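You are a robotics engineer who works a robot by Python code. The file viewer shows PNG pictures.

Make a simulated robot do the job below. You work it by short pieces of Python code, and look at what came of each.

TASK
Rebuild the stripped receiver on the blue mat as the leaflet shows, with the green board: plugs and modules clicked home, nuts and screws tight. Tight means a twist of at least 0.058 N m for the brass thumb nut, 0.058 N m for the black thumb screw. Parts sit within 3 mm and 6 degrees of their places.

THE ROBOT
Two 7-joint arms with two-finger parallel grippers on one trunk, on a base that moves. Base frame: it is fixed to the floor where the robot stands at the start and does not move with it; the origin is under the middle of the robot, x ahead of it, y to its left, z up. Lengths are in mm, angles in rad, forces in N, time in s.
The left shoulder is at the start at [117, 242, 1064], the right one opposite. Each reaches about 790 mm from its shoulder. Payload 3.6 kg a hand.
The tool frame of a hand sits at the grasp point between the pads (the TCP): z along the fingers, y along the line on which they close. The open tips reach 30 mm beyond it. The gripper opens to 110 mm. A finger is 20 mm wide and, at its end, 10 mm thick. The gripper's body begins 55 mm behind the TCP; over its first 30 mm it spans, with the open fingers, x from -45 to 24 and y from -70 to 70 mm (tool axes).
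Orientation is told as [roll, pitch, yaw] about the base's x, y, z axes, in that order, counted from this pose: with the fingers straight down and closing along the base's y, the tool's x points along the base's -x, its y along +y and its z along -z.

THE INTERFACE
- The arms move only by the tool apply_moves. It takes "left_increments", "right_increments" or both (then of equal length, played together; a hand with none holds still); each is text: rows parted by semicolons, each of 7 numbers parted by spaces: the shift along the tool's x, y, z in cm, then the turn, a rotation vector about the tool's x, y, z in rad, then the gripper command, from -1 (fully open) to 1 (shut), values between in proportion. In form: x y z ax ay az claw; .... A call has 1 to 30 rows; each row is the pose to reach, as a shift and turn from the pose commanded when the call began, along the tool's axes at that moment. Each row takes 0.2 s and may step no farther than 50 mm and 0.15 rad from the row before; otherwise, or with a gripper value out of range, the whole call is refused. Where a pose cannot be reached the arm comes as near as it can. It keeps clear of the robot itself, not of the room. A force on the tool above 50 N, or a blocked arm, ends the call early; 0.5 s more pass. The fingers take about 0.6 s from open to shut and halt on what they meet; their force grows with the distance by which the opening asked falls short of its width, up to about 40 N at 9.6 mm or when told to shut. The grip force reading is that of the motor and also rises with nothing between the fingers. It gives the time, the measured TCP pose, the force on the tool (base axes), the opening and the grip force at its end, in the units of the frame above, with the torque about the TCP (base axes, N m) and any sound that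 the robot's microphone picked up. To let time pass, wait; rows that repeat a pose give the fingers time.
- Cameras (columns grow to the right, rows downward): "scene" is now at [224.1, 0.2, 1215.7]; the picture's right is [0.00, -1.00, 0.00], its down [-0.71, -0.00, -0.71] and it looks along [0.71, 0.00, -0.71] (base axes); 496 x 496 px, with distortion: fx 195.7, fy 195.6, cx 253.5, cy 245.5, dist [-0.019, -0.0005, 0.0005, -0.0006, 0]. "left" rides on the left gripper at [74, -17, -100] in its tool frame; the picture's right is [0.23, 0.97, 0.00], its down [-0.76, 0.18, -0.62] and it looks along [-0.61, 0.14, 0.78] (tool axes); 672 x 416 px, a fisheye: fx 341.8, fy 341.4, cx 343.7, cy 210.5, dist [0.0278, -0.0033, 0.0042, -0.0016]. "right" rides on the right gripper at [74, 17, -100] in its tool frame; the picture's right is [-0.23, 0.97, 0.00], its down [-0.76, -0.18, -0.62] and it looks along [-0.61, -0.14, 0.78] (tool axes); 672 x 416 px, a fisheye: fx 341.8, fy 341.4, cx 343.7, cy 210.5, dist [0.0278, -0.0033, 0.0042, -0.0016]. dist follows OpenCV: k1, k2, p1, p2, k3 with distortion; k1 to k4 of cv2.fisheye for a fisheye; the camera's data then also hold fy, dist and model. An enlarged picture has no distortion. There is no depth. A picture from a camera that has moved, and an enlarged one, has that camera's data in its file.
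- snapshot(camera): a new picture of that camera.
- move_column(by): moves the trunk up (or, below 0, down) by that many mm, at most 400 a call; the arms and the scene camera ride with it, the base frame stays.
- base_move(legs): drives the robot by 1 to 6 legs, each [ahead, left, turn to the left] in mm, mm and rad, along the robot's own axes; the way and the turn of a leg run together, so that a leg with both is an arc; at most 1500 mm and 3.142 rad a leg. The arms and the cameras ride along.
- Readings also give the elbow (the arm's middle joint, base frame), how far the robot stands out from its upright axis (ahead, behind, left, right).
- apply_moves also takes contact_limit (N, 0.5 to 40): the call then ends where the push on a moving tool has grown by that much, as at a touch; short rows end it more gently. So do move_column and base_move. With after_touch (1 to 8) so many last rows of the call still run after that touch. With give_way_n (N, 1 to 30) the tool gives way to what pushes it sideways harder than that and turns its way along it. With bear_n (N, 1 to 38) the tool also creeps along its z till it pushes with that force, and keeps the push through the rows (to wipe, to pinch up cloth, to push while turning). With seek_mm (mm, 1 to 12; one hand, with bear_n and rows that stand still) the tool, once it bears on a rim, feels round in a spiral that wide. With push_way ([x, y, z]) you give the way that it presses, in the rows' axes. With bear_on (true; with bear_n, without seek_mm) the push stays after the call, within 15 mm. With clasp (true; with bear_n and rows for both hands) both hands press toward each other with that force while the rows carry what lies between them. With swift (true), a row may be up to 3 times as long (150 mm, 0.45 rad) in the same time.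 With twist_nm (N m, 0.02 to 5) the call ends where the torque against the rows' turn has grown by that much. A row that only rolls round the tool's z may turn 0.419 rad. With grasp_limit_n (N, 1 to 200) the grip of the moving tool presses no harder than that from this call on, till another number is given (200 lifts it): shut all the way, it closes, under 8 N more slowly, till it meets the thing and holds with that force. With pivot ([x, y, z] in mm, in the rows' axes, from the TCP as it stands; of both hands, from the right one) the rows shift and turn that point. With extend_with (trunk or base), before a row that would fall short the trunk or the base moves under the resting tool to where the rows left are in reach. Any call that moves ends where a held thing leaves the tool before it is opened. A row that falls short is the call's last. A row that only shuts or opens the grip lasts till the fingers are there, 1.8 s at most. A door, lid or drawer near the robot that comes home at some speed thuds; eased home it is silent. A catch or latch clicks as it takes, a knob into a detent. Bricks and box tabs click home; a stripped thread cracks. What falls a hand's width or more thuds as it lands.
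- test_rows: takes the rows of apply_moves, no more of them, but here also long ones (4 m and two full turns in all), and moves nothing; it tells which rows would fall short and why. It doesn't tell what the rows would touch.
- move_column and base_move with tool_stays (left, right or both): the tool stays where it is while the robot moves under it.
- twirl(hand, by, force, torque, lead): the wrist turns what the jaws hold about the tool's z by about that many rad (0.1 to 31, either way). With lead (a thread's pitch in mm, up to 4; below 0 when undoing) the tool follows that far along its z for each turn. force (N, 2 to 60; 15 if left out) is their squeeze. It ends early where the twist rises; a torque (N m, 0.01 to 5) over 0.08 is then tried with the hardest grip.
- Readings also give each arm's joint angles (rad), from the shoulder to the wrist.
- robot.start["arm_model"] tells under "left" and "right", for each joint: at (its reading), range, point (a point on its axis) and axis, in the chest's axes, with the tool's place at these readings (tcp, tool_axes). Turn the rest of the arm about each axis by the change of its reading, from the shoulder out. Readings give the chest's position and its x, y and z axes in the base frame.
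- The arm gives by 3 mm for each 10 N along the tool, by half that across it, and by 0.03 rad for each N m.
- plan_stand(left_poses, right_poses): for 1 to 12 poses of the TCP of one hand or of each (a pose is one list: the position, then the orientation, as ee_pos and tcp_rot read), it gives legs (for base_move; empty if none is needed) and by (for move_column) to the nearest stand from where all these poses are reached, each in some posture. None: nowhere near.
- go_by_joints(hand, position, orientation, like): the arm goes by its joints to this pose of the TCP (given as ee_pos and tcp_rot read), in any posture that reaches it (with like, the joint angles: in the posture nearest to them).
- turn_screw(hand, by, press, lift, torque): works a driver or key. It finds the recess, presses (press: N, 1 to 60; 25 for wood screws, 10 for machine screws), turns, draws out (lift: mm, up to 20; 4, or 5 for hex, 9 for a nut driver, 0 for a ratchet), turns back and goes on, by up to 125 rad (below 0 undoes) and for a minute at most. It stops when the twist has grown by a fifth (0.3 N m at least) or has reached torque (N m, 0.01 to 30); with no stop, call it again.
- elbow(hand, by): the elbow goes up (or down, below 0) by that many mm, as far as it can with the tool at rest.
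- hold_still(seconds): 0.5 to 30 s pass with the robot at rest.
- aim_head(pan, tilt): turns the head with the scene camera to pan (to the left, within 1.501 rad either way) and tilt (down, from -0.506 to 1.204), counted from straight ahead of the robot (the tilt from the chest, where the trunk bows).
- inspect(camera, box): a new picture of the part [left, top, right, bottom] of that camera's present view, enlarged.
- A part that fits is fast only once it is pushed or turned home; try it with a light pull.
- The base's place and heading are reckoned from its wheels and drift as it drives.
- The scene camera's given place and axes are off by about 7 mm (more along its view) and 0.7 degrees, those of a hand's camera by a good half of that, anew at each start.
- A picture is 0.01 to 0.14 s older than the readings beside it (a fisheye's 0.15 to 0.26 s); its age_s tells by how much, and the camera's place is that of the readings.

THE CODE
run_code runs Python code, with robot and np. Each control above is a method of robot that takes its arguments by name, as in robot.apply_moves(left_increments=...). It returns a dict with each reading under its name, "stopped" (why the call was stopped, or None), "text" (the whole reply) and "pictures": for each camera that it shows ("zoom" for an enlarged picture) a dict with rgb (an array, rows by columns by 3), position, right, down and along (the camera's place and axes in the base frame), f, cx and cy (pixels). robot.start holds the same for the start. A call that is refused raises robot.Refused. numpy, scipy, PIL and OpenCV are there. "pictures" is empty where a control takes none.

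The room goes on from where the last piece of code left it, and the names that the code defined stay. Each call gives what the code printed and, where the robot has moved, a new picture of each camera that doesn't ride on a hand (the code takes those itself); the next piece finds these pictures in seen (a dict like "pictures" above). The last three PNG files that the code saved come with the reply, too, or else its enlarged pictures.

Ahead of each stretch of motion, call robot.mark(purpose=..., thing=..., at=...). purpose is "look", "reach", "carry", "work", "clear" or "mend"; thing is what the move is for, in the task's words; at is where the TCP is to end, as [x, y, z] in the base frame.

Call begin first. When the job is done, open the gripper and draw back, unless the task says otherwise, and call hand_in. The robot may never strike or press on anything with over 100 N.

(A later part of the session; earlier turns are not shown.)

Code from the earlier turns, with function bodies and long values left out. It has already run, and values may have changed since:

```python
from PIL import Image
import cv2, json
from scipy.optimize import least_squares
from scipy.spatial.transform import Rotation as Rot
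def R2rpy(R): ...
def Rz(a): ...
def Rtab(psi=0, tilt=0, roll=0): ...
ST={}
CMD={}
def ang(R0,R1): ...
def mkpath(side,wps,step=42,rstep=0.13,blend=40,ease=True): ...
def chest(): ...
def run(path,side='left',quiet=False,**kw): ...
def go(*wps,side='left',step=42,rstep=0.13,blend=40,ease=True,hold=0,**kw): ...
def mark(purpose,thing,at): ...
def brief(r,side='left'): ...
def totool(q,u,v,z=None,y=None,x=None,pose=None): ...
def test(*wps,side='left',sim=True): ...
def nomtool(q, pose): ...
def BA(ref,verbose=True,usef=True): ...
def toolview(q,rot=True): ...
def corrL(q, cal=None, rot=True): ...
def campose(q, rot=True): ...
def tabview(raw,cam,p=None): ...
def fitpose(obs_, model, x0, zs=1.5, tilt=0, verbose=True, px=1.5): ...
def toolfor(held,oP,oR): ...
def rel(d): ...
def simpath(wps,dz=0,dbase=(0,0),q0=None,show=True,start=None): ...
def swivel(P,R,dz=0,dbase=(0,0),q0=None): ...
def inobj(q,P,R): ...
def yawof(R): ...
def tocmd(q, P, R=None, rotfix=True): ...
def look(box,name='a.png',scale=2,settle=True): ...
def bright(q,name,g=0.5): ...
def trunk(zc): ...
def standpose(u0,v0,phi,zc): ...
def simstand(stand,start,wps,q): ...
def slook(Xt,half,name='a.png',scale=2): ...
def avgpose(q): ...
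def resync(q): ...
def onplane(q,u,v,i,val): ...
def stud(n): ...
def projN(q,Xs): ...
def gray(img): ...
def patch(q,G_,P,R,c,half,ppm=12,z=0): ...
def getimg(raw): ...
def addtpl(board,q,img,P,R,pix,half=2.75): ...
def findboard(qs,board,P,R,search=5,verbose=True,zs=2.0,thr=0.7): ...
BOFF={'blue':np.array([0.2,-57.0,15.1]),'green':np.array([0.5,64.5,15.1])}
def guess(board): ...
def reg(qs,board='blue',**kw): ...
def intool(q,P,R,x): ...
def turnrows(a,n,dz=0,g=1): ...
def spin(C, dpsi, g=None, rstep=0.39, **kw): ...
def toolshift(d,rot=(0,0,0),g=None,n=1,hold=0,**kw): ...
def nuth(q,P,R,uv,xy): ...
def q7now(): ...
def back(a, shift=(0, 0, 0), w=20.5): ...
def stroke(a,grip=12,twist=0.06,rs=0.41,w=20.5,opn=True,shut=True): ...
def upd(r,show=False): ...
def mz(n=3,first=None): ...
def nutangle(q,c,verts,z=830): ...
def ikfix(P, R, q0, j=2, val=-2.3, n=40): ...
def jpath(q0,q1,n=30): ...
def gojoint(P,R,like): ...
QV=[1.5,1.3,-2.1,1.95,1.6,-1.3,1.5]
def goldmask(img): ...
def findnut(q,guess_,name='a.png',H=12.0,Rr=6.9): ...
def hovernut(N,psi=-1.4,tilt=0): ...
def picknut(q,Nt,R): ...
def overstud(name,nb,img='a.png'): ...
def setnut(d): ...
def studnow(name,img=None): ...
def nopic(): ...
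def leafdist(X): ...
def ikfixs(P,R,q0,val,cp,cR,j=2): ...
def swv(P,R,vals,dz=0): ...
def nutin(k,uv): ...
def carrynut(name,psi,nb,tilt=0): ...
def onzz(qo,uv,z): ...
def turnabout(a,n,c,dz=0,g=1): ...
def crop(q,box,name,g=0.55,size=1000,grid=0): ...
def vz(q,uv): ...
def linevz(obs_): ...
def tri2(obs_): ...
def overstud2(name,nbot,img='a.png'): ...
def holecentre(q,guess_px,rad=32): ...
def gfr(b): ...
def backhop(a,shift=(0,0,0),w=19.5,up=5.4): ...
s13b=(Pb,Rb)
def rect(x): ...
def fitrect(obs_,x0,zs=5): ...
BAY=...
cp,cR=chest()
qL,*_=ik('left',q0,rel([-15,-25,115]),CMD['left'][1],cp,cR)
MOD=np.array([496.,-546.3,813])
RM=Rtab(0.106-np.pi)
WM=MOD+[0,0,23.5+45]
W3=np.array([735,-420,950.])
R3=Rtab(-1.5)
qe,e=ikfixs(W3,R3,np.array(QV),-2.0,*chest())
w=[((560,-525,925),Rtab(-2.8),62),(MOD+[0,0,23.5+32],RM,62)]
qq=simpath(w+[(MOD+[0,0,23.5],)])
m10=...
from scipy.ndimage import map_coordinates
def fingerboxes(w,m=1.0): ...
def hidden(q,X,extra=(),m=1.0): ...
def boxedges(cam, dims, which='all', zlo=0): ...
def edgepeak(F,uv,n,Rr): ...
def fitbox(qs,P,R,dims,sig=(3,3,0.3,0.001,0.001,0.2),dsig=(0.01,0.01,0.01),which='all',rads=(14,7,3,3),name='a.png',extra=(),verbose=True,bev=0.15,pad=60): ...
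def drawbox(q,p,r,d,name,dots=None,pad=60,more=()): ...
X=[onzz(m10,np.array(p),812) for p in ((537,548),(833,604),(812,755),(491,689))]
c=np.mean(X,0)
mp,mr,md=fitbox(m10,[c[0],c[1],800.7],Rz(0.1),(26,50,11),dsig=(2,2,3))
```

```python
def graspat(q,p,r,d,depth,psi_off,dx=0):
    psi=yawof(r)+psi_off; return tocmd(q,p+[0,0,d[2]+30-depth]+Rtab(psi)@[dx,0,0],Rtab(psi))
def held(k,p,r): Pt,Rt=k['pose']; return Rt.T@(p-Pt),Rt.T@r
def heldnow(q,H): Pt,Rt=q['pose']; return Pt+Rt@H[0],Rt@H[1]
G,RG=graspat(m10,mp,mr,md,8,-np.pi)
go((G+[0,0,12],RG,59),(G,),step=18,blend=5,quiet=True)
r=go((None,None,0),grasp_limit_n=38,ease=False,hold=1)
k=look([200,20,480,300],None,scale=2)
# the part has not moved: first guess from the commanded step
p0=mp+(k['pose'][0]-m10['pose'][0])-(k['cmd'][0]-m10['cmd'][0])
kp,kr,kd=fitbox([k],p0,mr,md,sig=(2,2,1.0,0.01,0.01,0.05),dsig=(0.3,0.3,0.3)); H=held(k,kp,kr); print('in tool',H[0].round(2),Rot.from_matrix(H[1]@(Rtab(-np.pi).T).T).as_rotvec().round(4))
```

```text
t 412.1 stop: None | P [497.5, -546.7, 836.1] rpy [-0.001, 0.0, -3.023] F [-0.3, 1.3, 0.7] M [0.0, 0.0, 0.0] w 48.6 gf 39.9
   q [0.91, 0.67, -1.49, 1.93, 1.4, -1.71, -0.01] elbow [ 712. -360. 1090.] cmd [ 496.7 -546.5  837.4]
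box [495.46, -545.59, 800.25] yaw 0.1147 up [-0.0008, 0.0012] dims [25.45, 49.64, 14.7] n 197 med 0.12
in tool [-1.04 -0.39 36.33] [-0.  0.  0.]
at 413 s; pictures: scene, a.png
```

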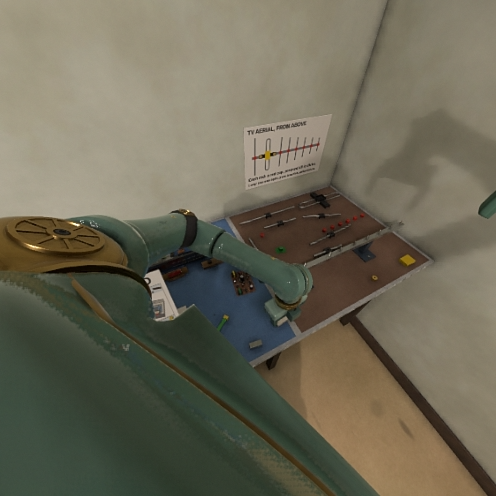

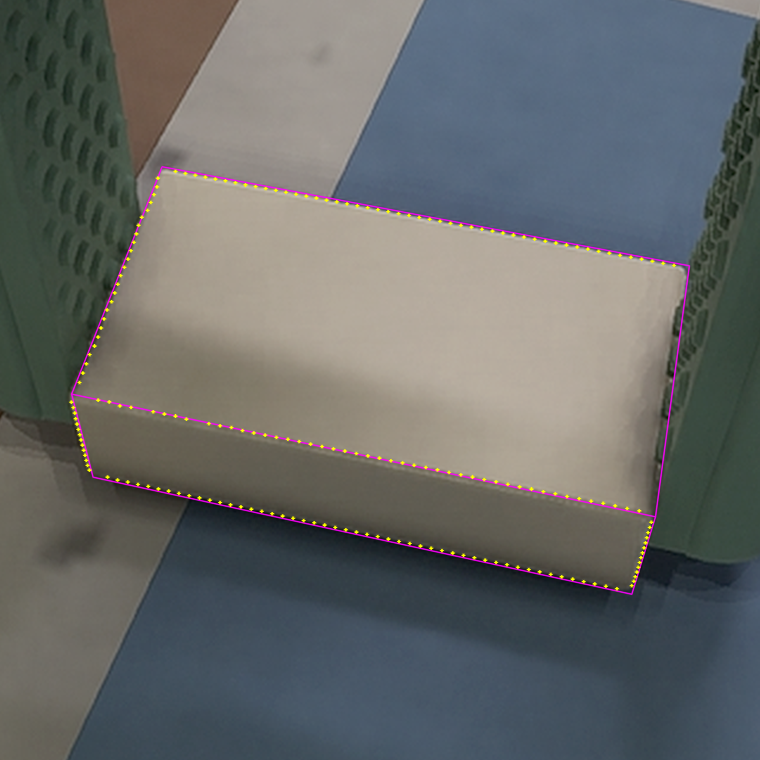

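```python
Pb,Rb=s13b; cP=np.r_[(Pb-Rb@BOFF['blue'])[:2],800.7]; cR_=Rz(yawof(Rb)*0.6+(-0.01)*0.4)
Pb,Rb=guess('blue'); tgt=Pb+Rb@[BAY[0],BAY[1],BAY[4]]
TP,TR=toolfor(H,tgt+[4,0,12],Rb); print(TP,R2rpy(TR))
w=[(rel([5,0,45]),),((640,-500,905),),(TP+[-40,-30,58],TR),(TP+[3,0,48],),(TP,)]
qq=simpath(w); p=mkpath('left',w,step=8); print([(P+R@H[0]).round(0).tolist() for P,R,g in p if 815<P[0]])
mark('carry','cream module',TP-[4,0,15])
r=go(*w,blend=22)
q=look([170,0,510,300],'a.png',scale=2); resync(q); b=findboard([q],'blue',*guess('blue'))
hp,hr,hd=fitbox([q],*heldnow(q,H),kd,sig=(1,1,0.2,0.01,0.01,0.03),name=None,rads=(6,3,3)); print('in tool',held(q,hp,hr)[0])
def rim(b,x): c=rect(x); return np.array([b[0]+b[1]@c[k] for k in('BL','BR','FR','FL')])
drawbox(q,hp,hr,hd,'a.png',more=[rim(b,BAY)]); print('module in blue',b[1].T@(hp-b[0]),yawof(hr)-yawof(b[1]))
```

```text
[ 870.33 -356.39  859.3 ] [-0.   -0.    3.13]
 sim: err 0.0 0.00 q [0.79, 1.53, -1.41, 1.59, 1.79, -1.02, -1.6] elbow [ 780. -156. 1237.] d 463 clear 88 183
[[818.0, -393.0, 880.0], [824.0, -389.0, 880.0], [831.0, -384.0, 879.0], [838.0, -380.0, 879.0], [844.0, -375.0, 877.0], [851.0, -371.0, 876.0], [857.0, -366.0, 874.0], [863.0, -362.0, 871.0], [868.0, -359.0, 866.0], [870.0, -357.0, 859.0], [871.0, -356.0, 851.0], [870.0, -356.0, 843.0], [870.0, -356.0, 835.0], [869.0, -356.0, 827.0], [869.0, -356.0, 823.0]]
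t 415.7 stop: None | P [871.4, -354.7, 859.0] rpy [-0.001, 0.002, 3.132] F [0.4, -0.3, 0.2] M [0.04, 0.01, -0.01] w 48.6 gf 40.2
   q [0.75, 1.54, -1.37, 1.6, 1.78, -1.01, -1.6] elbow [ 779. -154. 1238.] cmd [ 870.3 -356.4  859.3]
blue n 10 [931.53, -337.47, 816.07] yaw -0.0180 tilt [-0.2 -0. ] rms 0.25
box [870.37, -354.0, 823.4] yaw -0.0097 up [-0.0039, 0.0007] dims [25.45, 49.64, 14.7] n 199 med 0.32
in tool [-0.99 -0.39 36.24]
module in blue [-60.85 -17.63   7.33] 0.008246757833046226
at 416 s; pictures: scene, a.png
```

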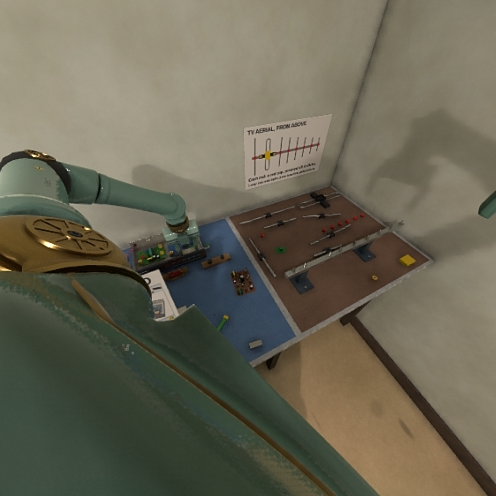

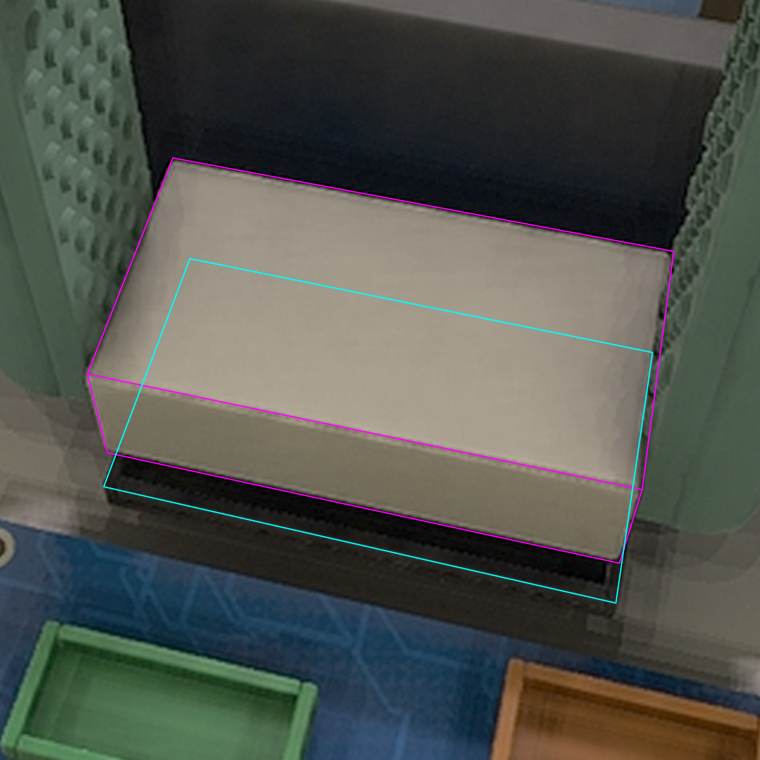

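```python
qm=q; bm=b
z=look([275,105,405,235],None,scale=1.6,settle=False); 
for k_ in ('position',): print(z['position']-q['position'])
def overlay(z,polys,name,g=0.4,box=None):
    im=(np.clip(z['img']/255.,0,1)**g*255).astype(np.uint8)
    for m in polys:
        for u in projN(z,np.array(m)): cv2.drawMarker(im,tuple(np.round(u).astype(int)),(255,0,0),cv2.MARKER_CROSS,14,1)
    im=Image.fromarray(im); (im.crop(box) if box else im).save(name)
inner=BAY-[0,0,3.1,3.1,0]; foot=BAY+[0,0,0,0,-4.5]
overlay(z,[rim(b,BAY)[:2],rim(b,inner)[:2],rim(b,foot)[:2]],'a.png',box=(0,400,1075,1075))
```

```text
[0. 0. 0.]
at 416 s; pictures: a.png
```

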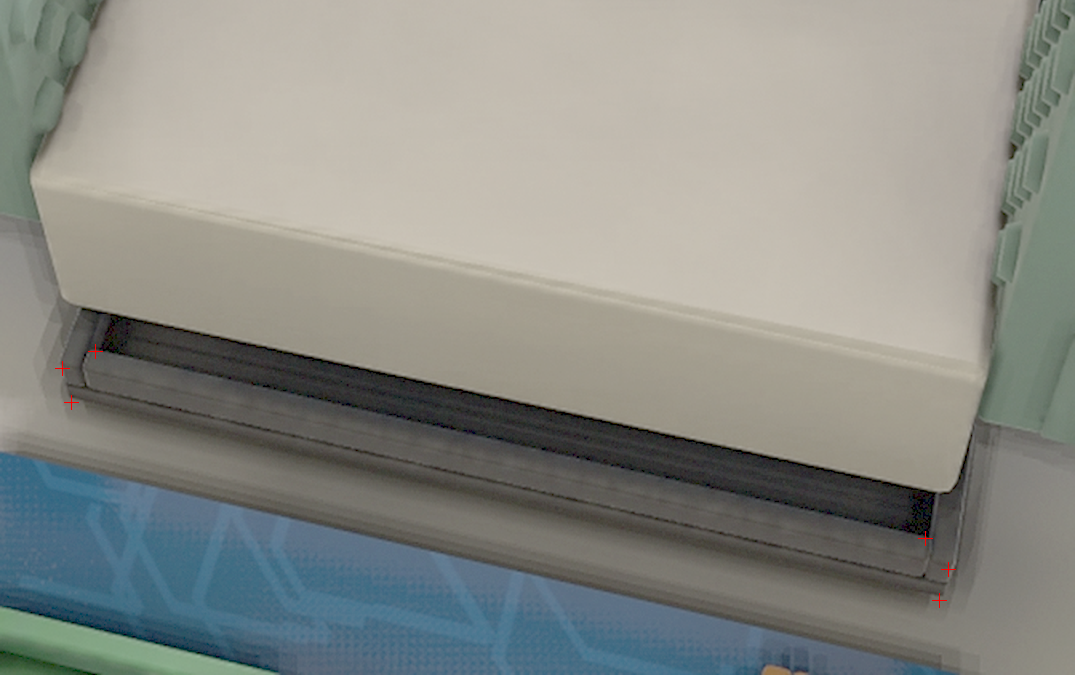

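```python
BAY[:2]=[-65.1,-18.3]
def align(q,hp,hr,b,c,yaw_off=0,level=True):
    # command that puts the held part's underside middle at c (board frame), square to the board
    Hh=held(q,hp,hr); P,R=toolfor(Hh,b[0]+b[1]@np.array(c,float),Rz(yawof(b[1])+yaw_off))
    Pv,Rv=q['pose']; Pc,Rc=q['cmd']; dR=R@Rv.T
    if not level: dR=Rz(Rot.from_matrix(dR).as_rotvec()[2])
    return Pc+(P-Pv),dR@Rc
P,R=align(q,hp,hr,b,[BAY[0],BAY[1],BAY[4]]); print(P-CMD['left'][0],R2rpy(R))
r=go((P+[0,0,3],R),(P+[0,0,-5],),step=3,contact_limit=4,blend=1)
q=look([170,0,510,300],None,scale=2); b=findboard([q],'blue',*guess('blue'))
hp,hr,hd=fitbox([q],*heldnow(q,H),kd,sig=(1,1,0.2,0.01,0.01,0.03),name=None,rads=(6,3,3),which='nobottom'); print('in tool',held(q,hp,hr)[0]); print('module in blue',b[1].T@(hp-b[0]),yawof(hr)-yawof(b[1]), ST['left_ft_force'])
z=look([275,105,405,235],None,scale=1.6,settle=False); overlay(z,[],'a.png',box=(0,350,1075,1000))
```

```text
[ -4.12  -0.63 -12.16] [-0.   -0.    3.12]
  SOUND 418.4 heard: snap
t 418.4 stop: stopped in row 8 (left hand): the force on the tool changed by as much as was asked; the commanded pose now lies on the row's line, as far along as the tool got | P [867.3, -355.1, 845.8] rpy [0.003, -0.003, 3.121] F [-1.1, 2.8, 0.6] M [-0.19, -0.07, 0.02] w 48.6 gf 40.2
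   q [0.73, 1.51, -1.38, 1.58, 1.76, -0.97, -1.61] elbow [ 780. -157. 1231.] cmd [ 867.3 -355.1  845.8]
   > heard: snap
   > stopped in row 8 (left hand): the force on the tool changed by as much as was asked; the commanded pose now lies on the row's line, as far along as the tool got
blue n 8 [929.8, -336.51, 815.77] yaw -0.0200 tilt [ 0.1 -0.1] rms 0.29
box [864.82, -353.37, 808.64] yaw -0.0143 up [-0.0004, 0.0072] dims [25.45, 49.64, 14.7] n 151 med 0.19
in tool [-1.03 -0.29 36.28]
module in blue [-64.63 -18.16  -7.13] 0.005723611533145389 [1.1, 2.2, 1.3]
at 419 s; pictures: scene, a.png
```

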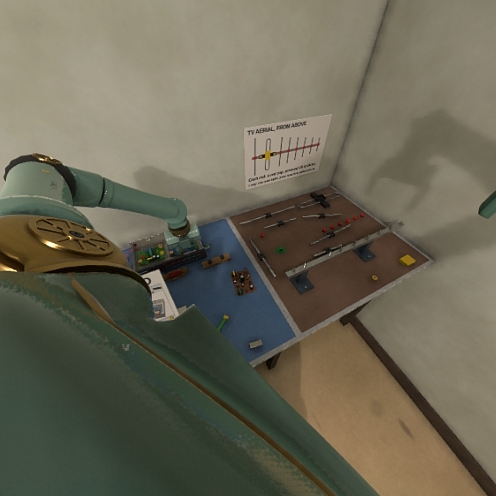

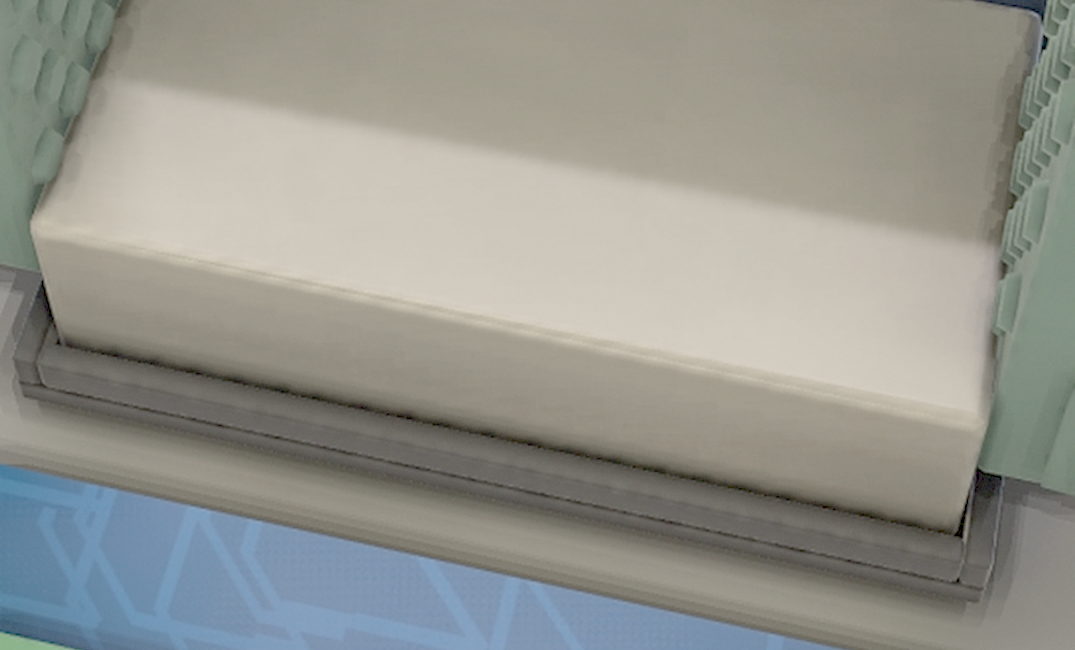

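```python
mark('work','cream module',CMD['left'][0])
resync(q)
r=go((rel([0,0,-4.5]),),step=1.5,ease=False,hold=2)
q=look([170,0,510,300],None,scale=2,settle=False); b=findboard([q],'blue',*guess('blue'),verbose=False)
hp,hr,hd=fitbox([q],*heldnow(q,H),kd,sig=(1,1,0.2,0.01,0.01,0.03),name=None,rads=(6,3,3),which='nobottom',verbose=False); print('in tool',held(q,hp,hr)[0],'module in blue',b[1].T@(hp-b[0]))
r=go((rel([0,0,5.2]),),step=1.8,ease=False,hold=3)
q=look([170,0,510,300],None,scale=2,settle=False); b=findboard([q],'blue',*guess('blue'),verbose=False)
hp,hr,hd=fitbox([q],*heldnow(q,H),kd,sig=(1,1,0.2,0.01,0.01,0.03),name=None,rads=(6,3,3),which='nobottom',verbose=False); print('in tool',held(q,hp,hr)[0],'module in blue',b[1].T@(hp-b[0]),b[0]); nopic()
```

```text
!! off the command [ 0.64 -0.78  4.94] 0.0005815370750758284
t 420.0 stop: None | P [867.2, -355.2, 845.8] rpy [0.002, -0.001, 3.121] F [1.8, 2.8, 10.4] M [-0.17, 0.02, -0.02] w 48.6 gf 39.9
   q [0.73, 1.51, -1.38, 1.58, 1.76, -0.97, -1.61] elbow [ 782. -157. 1232.] cmd [ 866.5 -354.4  840.9]
in tool [-1.03 -0.3  36.27] module in blue [-64.63 -18.16  -7.1 ]
t 421.3 stop: None | P [867.2, -355.2, 845.8] rpy [0.002, -0.001, 3.121] F [2.4, 1.4, -1.1] M [-0.2, -0.05, -0.01] w 48.6 gf 39.7
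   q [0.72, 1.51, -1.38, 1.58, 1.75, -0.97, -1.61] elbow [ 781. -157. 1230.] cmd [ 866.5 -354.4  846.1]
in tool [-1.03 -0.29 36.28] module in blue [-64.63 -18.16  -7.11] [ 929.8  -336.49  815.75]
at 421 s; pictures: scene, n.png
```

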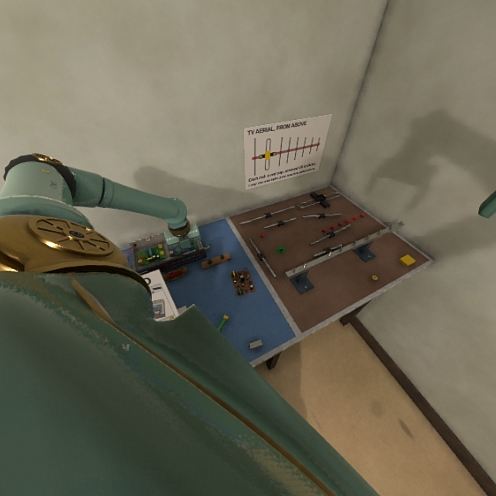

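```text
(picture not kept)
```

```python
r=go((rel([0,0,1.0]),),ease=False,hold=3)
q=look([170,0,510,300],None,scale=2,settle=False); b=findboard([q],'blue',*guess('blue'),verbose=False)
hp,hr,hd=fitbox([q],*heldnow(q,H),kd,sig=(1,1,0.2,0.01,0.01,0.03),name=None,rads=(6,3,3),which='nobottom',verbose=False); print('module in blue',b[1].T@(hp-b[0]),b[0])
d0=slook((801,-283,825),22,'a.png',scale=1.6); bright(d0,'a.png',0.6)
wd=look([100,0,560,416],'b.png',scale=1.5,settle=False)
```

```text
t 422.2 stop: None | P [867.0, -355.2, 845.8] rpy [0.002, -0.001, 3.121] F [2.3, 1.9, -3.6] M [-0.27, -0.16, 0.03] w 48.6 gf 40.1
   q [0.72, 1.51, -1.38, 1.58, 1.75, -0.97, -1.61] elbow [ 781. -157. 1230.] cmd [ 866.5 -354.4  847.1]
module in blue [-64.63 -18.16  -7.09] [ 929.55 -336.62  815.68]
at 422 s; pictures: scene, a.png, b.png
```

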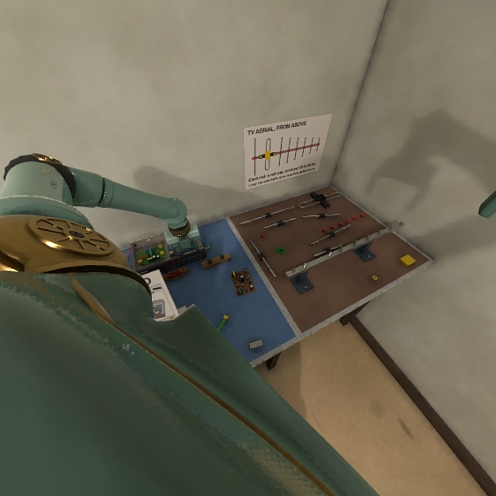

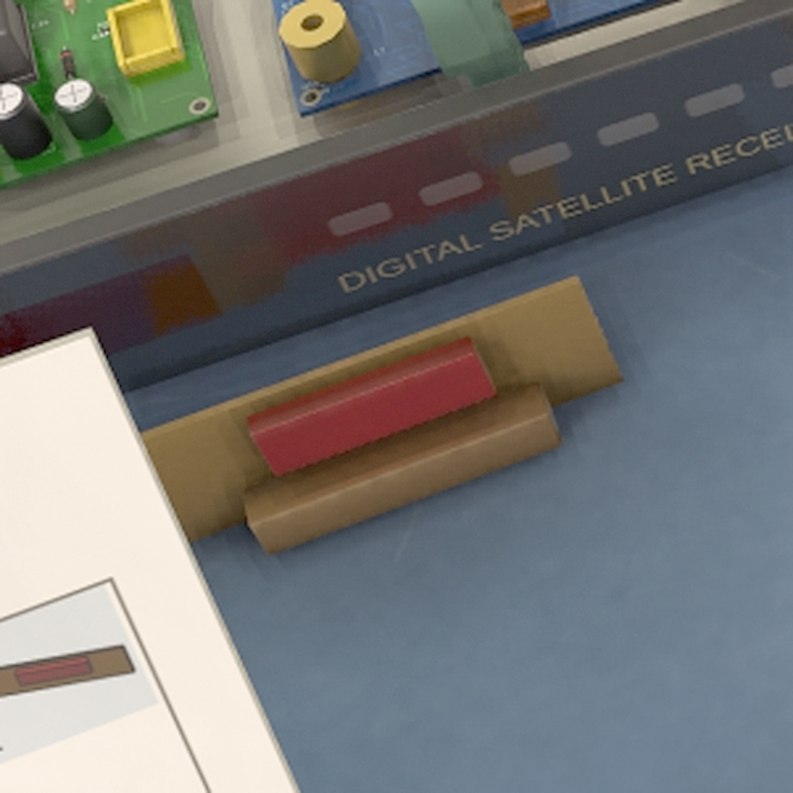

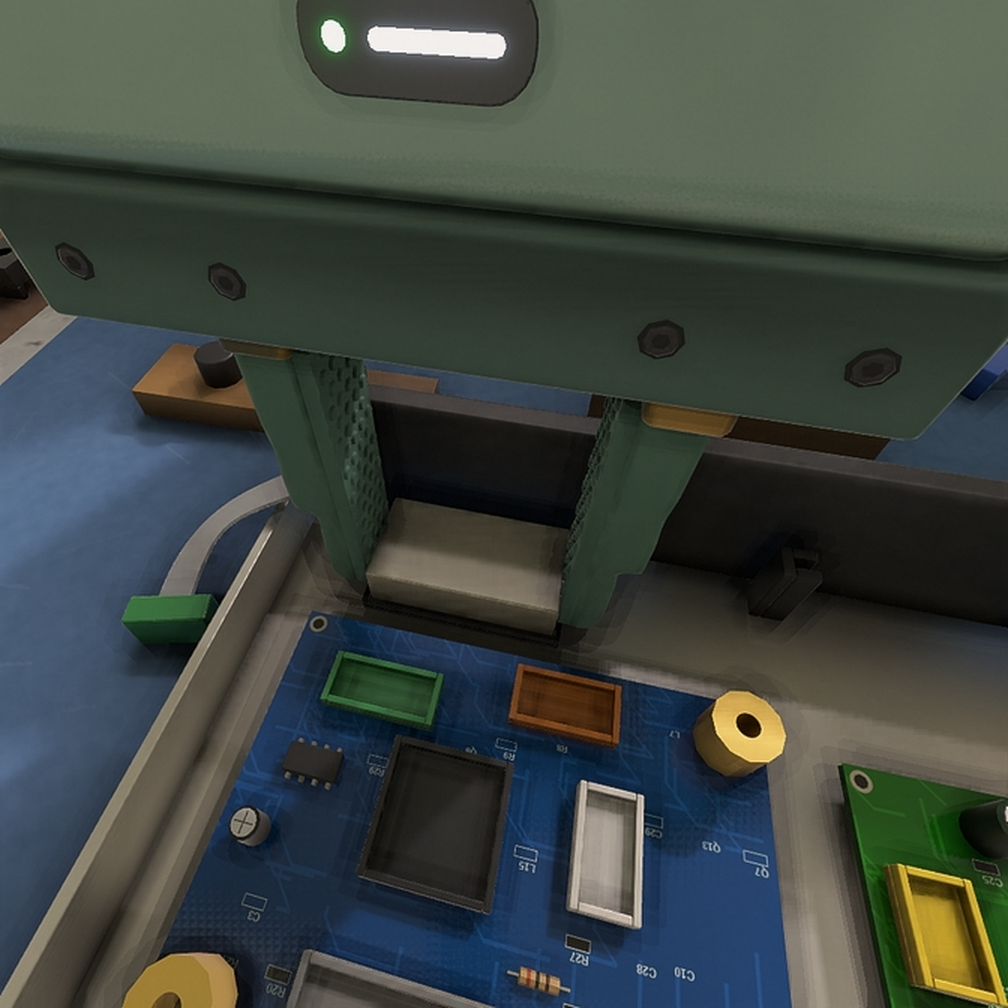

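```python
t1=q; t1b=b; t2=look([240,180,440,380],None,scale=2,settle=False); t3=look([150,120,290,260],None,scale=2,settle=False); t4=look([390,110,530,250],None,scale=2,settle=False)
mark('clear','cream module',rel([0,0,45]))
CMD['left']=(rel([0,0,-1.0]),CMD['left'][1])  if False else CMD['left']
r=go((rel([0,0,-1.0]),None,57),ease=False,hold=1,quiet=True)
STR=np.array([801,-282.5,840.]); RS=Rtab(-np.pi)
mark('reach','display strip',STR+[4.5,0,21])
w=[(rel([2,0,52]),None,60),(STR+[12,-10,62],RS,100),(STR+[4.5,0,44],RS,104)]
simpath(w); r=go(*w,blend=18,step=35)
d1=look([150,0,530,330],'a.png',scale=2); resync(d1); bright(d1,'a.png',0.7)
```

```text
sim: err 0.0 0.00 q [0.68, 1.79, -1.49, 1.97, 1.57, -0.8, -1.45] elbow [ 762. -108. 1300.] d 380 clear 172 172
t 425.4 stop: None | P [805.7, -282.9, 883.7] rpy [-0.005, -0.001, -3.135] F [0.3, -0.6, 0.4] M [0.0, 0.03, -0.02] w 103.8 gf 0.1
   q [0.65, 1.79, -1.47, 1.98, 1.57, -0.8, -1.43] elbow [ 763. -110. 1304.] cmd [ 805.5 -282.5  884. ]
at 426 s; pictures: scene, a.png
```

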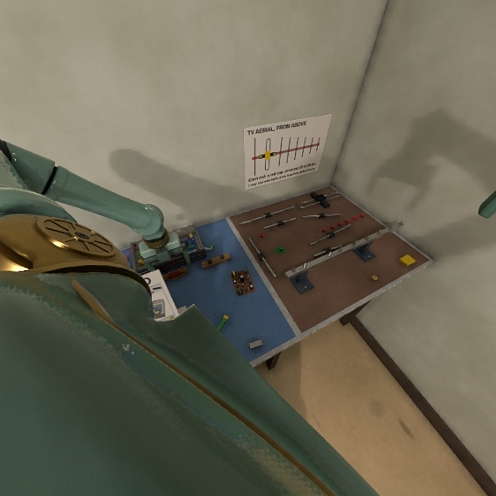

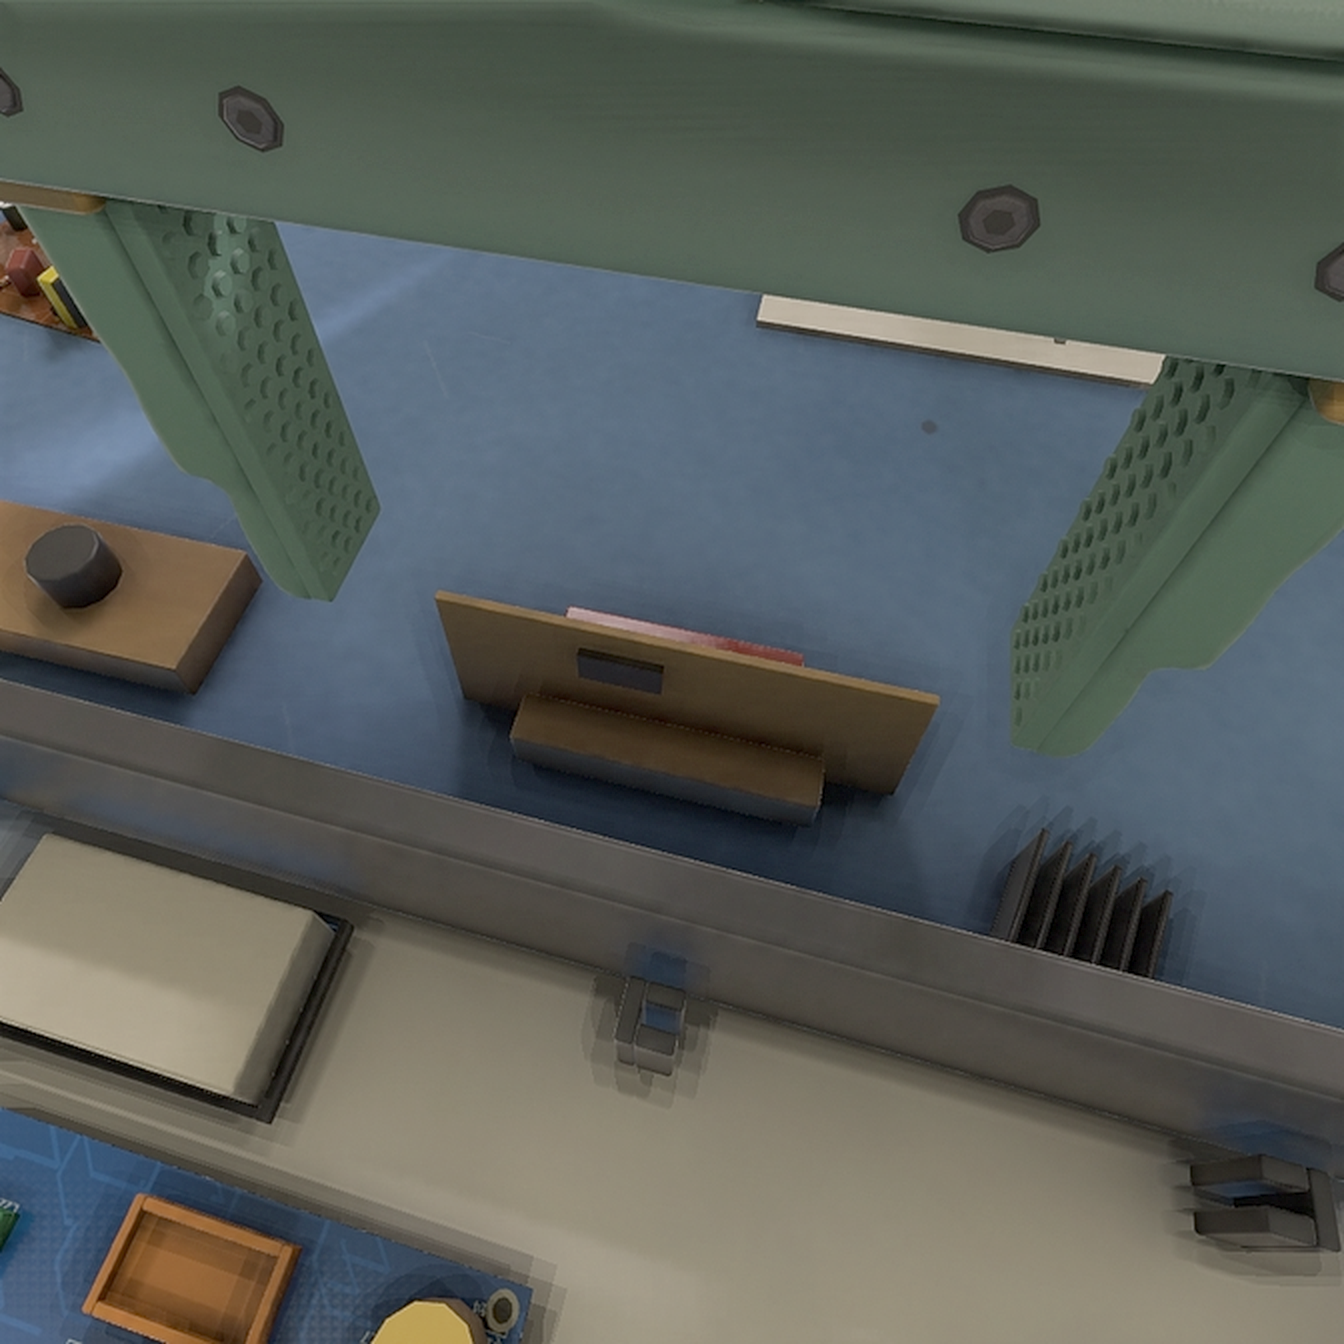

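```python
d1w=look([230,190,570,416],None,scale=2,settle=False); d1w2=look([100,190,440,416],None,scale=2,settle=False)
d1b=findboard([d1w,d1w2],'blue',*guess('blue'),search=6)
a=onzz(d1,np.array([438,596.]),839); c=onzz(d1,np.array([938,703.]),839); print(a,c, onzz(d1,np.array([465,699.]),800.7),onzz(d1,np.array([892,795.]),800.7))
sp,sr,sd=fitbox(d1,np.r_[(a+c)[:2]/2,800.7],Rz(0),(2,89,38),sig=(3,3,0.3,0.001,0.02,0.05),dsig=(1,3,4),bev=0.05,rads=(10,5,3,2),name='a.png')
zR=look([300,238,380,318],None,scale=1,settle=False); zL=look([130,290,210,370],None,scale=1,settle=False)
im=np.hstack([zR['img'],zL['img']]); Image.fromarray((np.clip(im/255.,0,1)**0.45*255).astype(np.uint8)).save('b.png'); print(im.shape)
```

```text
too few marks blue 0
[ 801.34 -327.48  839.  ] [ 801.59 -239.15  839.  ] [ 802.77 -328.04  800.7 ] [ 802.59 -239.08  800.7 ]
box [802.59, -283.67, 800.7] yaw -0.0005 up [-0.0242, 0.0] dims [0.17, 89.23, 38.01] n 324 med 0.16
(672, 1344, 3)
at 426 s; pictures: a.png, b.png
```

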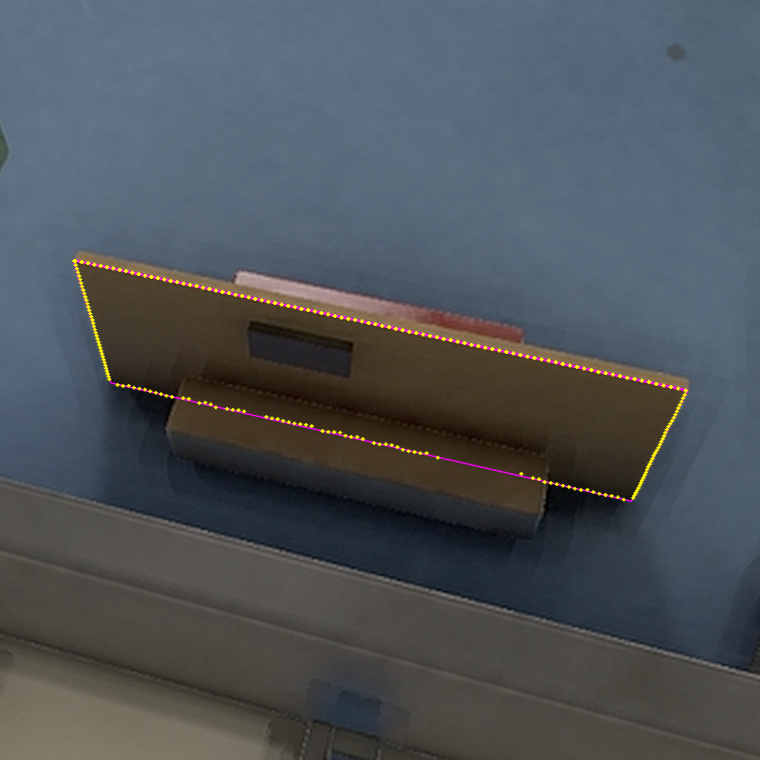

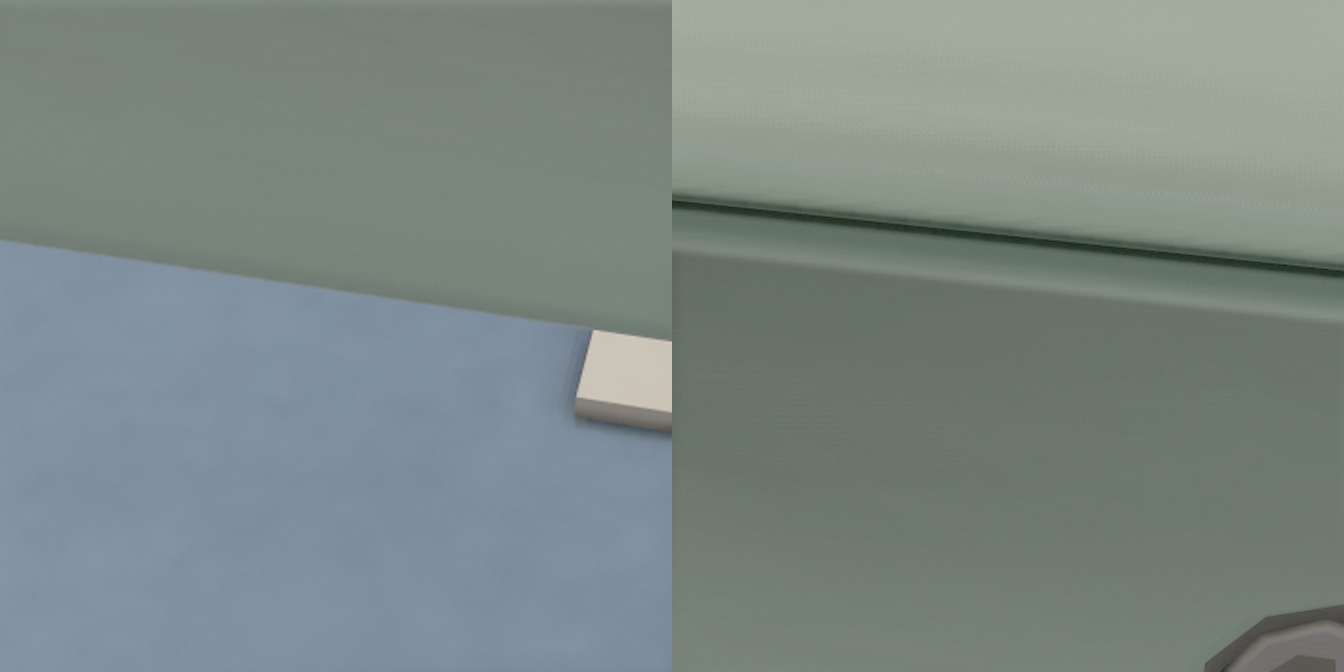

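```python
CAX=np.array([[0.23,0.97,0.0],[-0.76,0.18,-0.62],[-0.61,0.14,0.78]])
def rawpx(X):
    P,R=CMD['left']; c=CAX@(R.T@(np.array(X,float)-P)-[74,-17,-100]); th=np.arctan2(np.hypot(c[0],c[1]),c[2]); rr=th*(1+0.0278*th**2)
    return np.array([343.7,210.5])+341.6*rr*c[:2]/np.hypot(c[0],c[1])
def lookat(X,half,name=None,scale=2,settle=False):
    c=rawpx(X); c=np.clip(c,[half,half],[672-half,416-half]); return look([c[0]-half,c[1]-half,c[0]+half,c[1]+half],name,scale,settle)
Pb,Rb=guess('blue')
d1w=lookat(Pb+[-30,0,0],130); d1b=findboard([d1w],'blue',Pb,Rb,search=6)
zR=lookat(Pb+[-76,66,5],32,scale=1); zL=lookat(Pb+[-76,151,5],32,scale=1)
im=np.hstack([zR['img'],zL['img']]); Image.fromarray((np.clip(im/255.,0,1)**0.5*255).astype(np.uint8)).save('b.png'); print(im.shape, rawpx(Pb+[-76,151,5]))
sp,sr,sd=fitbox(d1,[801.8,-283.67,800.7],Rz(0)@Rot.from_rotvec([0,-0.02,0]).as_matrix(),(1.7,89.2,38),sig=(1,1,0.3,0.001,0.02,0.01),dsig=(0.1,1,2),bev=0.02,rads=(3,2,2),name='a.png')
```

```text
blue n 4 [930.14, -339.43, 815.55] yaw -0.0158 tilt [-0.7  0.3] rms 0.54
(672, 1344, 3) [170.81   6.25]
box [801.8, -283.66, 800.71] yaw -0.0000 up [-0.0285, 0.0] dims [1.73, 89.26, 37.97] n 324 med 0.19
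at 426 s; pictures: b.png, a.png
```

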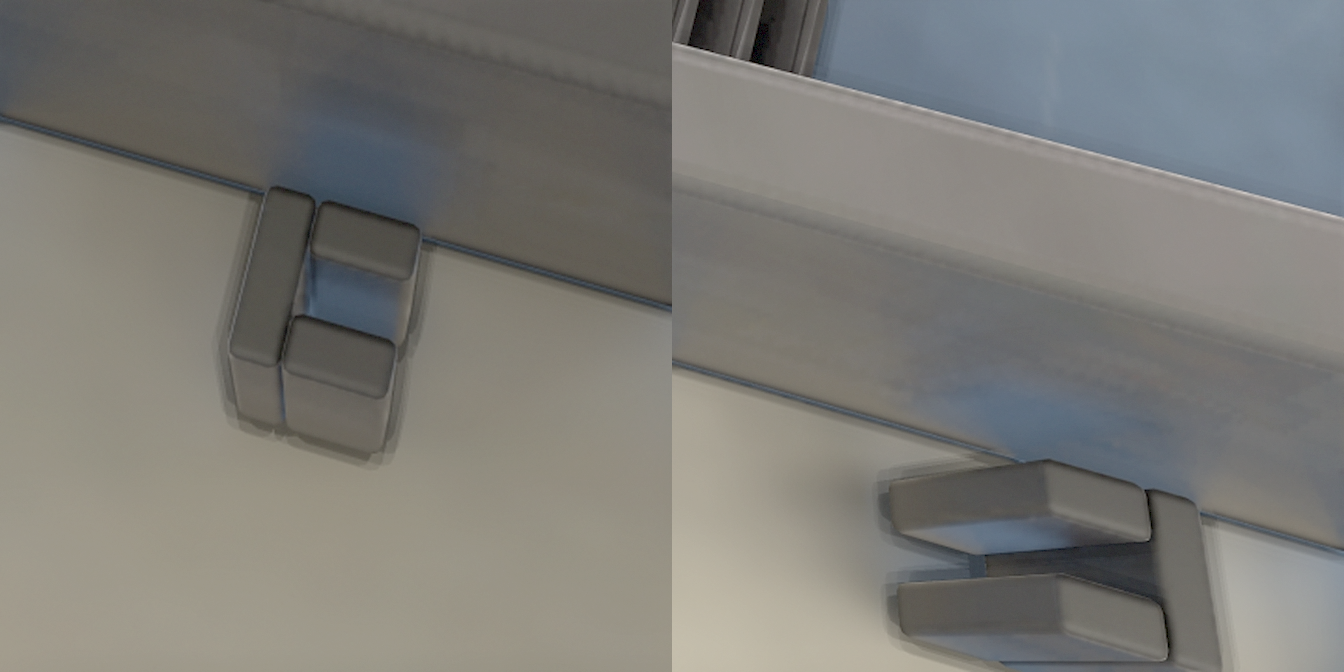

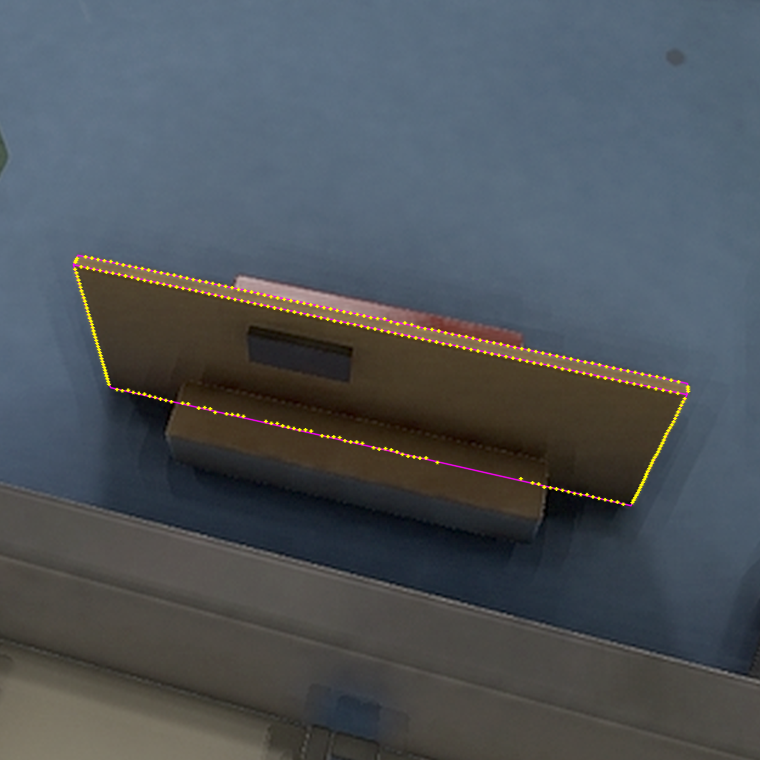

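```python
ZR=inobj(zR,*d1b); ZL=inobj(zL,*d1b); Z=12.4
for nm,qq,pts in (('R front post back edge',ZR,[(312,250),(410,281)]),('R rear post front edge',ZR,[(298,314),(394,341)]),('R plate inner',ZR,[(315,200),(280,365)]),('R plate outer',ZR,[(266,188),(229,352)]),('R rear post back',ZR,[(284,370),(386,399)]),
                  ('L front post back edge',ZL,[(380,517),(477,542)]),('L rear post front edge',ZL,[(390,574),(488,599)]),('L plate inner',ZL,[(474,492),(497,660)])):
    print(nm,[onzz(qq,np.array(p,float),Z)[:2].round(2).tolist() for p in pts])
print('panel foot',onzz(ZR,np.array([0,120.]),-9.2).round(1),onzz(ZR,np.array([670,308.]),-9.2).round(1),onzz(ZL,np.array([0,363.]),-9.2).round(1))
# left bracket from the earlier stereo views (green frame before it pivoted)
print('stereo: slot u',-76.85+0.8,'plate v',31.2+121.45)
T4=inobj(t4,*t1b); T3=inobj(t3,*t1b); bright(t3,'a.png',0.4)
```

```text
R front post back edge [[-77.57, 61.63], [-77.42, 67.25]]
R rear post front edge [[-74.35, 61.68], [-74.39, 67.07]]
R plate inner [[-80.03, 61.16], [-71.76, 61.36]]
R plate outer [[-79.94, 58.33], [-71.67, 58.52]]
R rear post back [[-71.58, 61.63], [-71.63, 67.29]]
L front post back edge [[-77.15, 146.8], [-77.3, 152.3]]
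L rear post front edge [[-74.36, 146.99], [-74.53, 152.46]]
L plate inner [[-79.89, 152.54], [-71.62, 152.48]]
panel foot [-83.7  39.   -9.2] [-83.8  83.   -9.2] [-83.7 132.4  -9.2]
stereo: slot u -76.05 plate v 152.65
at 426 s; pictures: a.png
```

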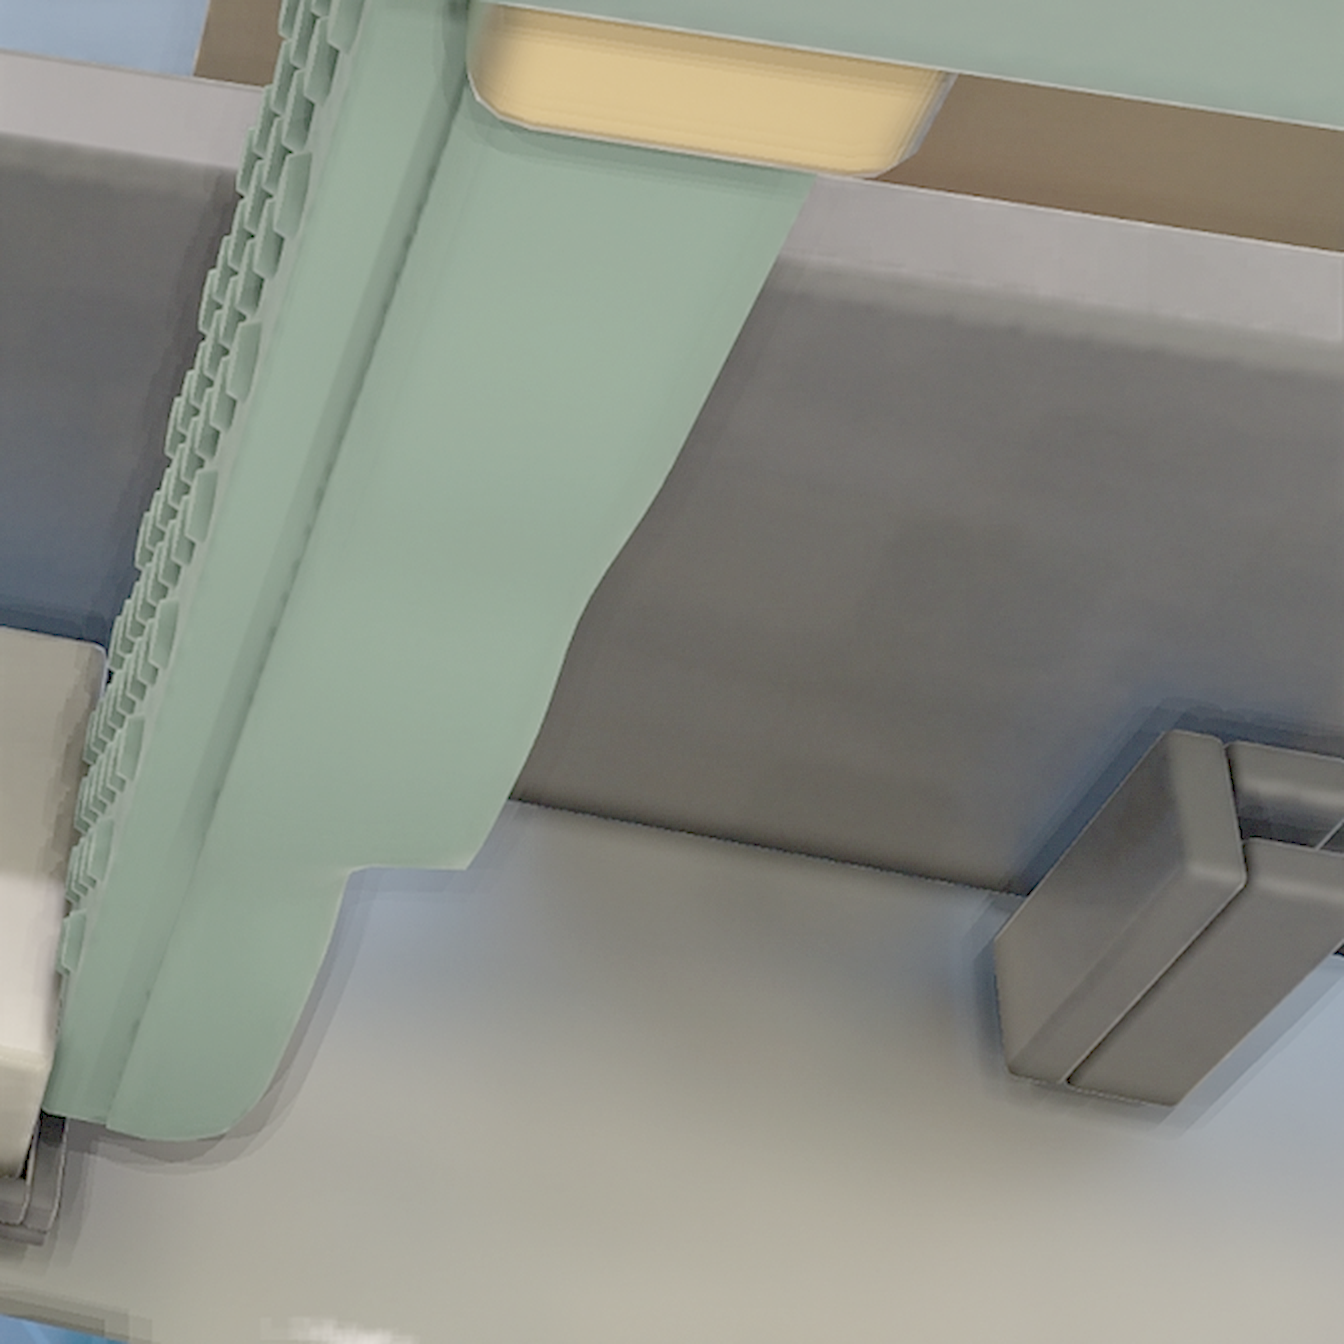

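```python
SLOT=np.array([-75.9,106.9,12.4])
top=sp+sr@[0,0,sd[2]-5]
G,RG=tocmd(d1,np.array([top[0]+5.0,top[1],sp[2]+sd[2]+30-11]),Rtab(-np.pi))
go((G+[0,0,13],RG,99),(G,),step=15,blend=5,quiet=True)
r=go((None,None,0),grasp_limit_n=25,ease=False,hold=1)
k=look([150,0,530,330],None,scale=2)
p0=sp+(k['pose'][0]-d1['pose'][0])-(k['cmd'][0]-d1['cmd'][0])
kp,kr,kd=fitbox([k],p0,sr,sd,sig=(1.5,1.5,0.7,0.01,0.02,0.02),dsig=(0.05,0.5,0.5),bev=0.02,rads=(8,3,2,2),extra=[(np.array([807,-283.7,800.7]),np.eye(3),(-5,-31,0),(6,31,12))]); H=held(k,kp,kr); print('in tool',H[0].round(2),Rot.from_matrix(H[1]@Rtab(-np.pi)).as_rotvec().round(4).tolist())
```

```text
t 428.4 stop: None | P [807.1, -283.1, 857.8] rpy [-0.003, -0.003, 3.136] F [-0.0, 0.2, 0.2] M [0.03, -0.0, -0.01] w 89.0 gf 22.1
   q [0.63, 1.73, -1.5, 1.91, 1.53, -0.74, -1.45] elbow [ 773. -119. 1285.] cmd [ 806.6 -282.6  857.8]
box [802.92, -283.59, 801.83] yaw 0.0007 up [-0.0325, 0.0039] dims [1.74, 89.34, 37.9] n 265 med 0.15
in tool [-3.4  -0.07 56.96] [-0.0041, 0.0388, -0.0046]
at 429 s; pictures: scene, a.png
```

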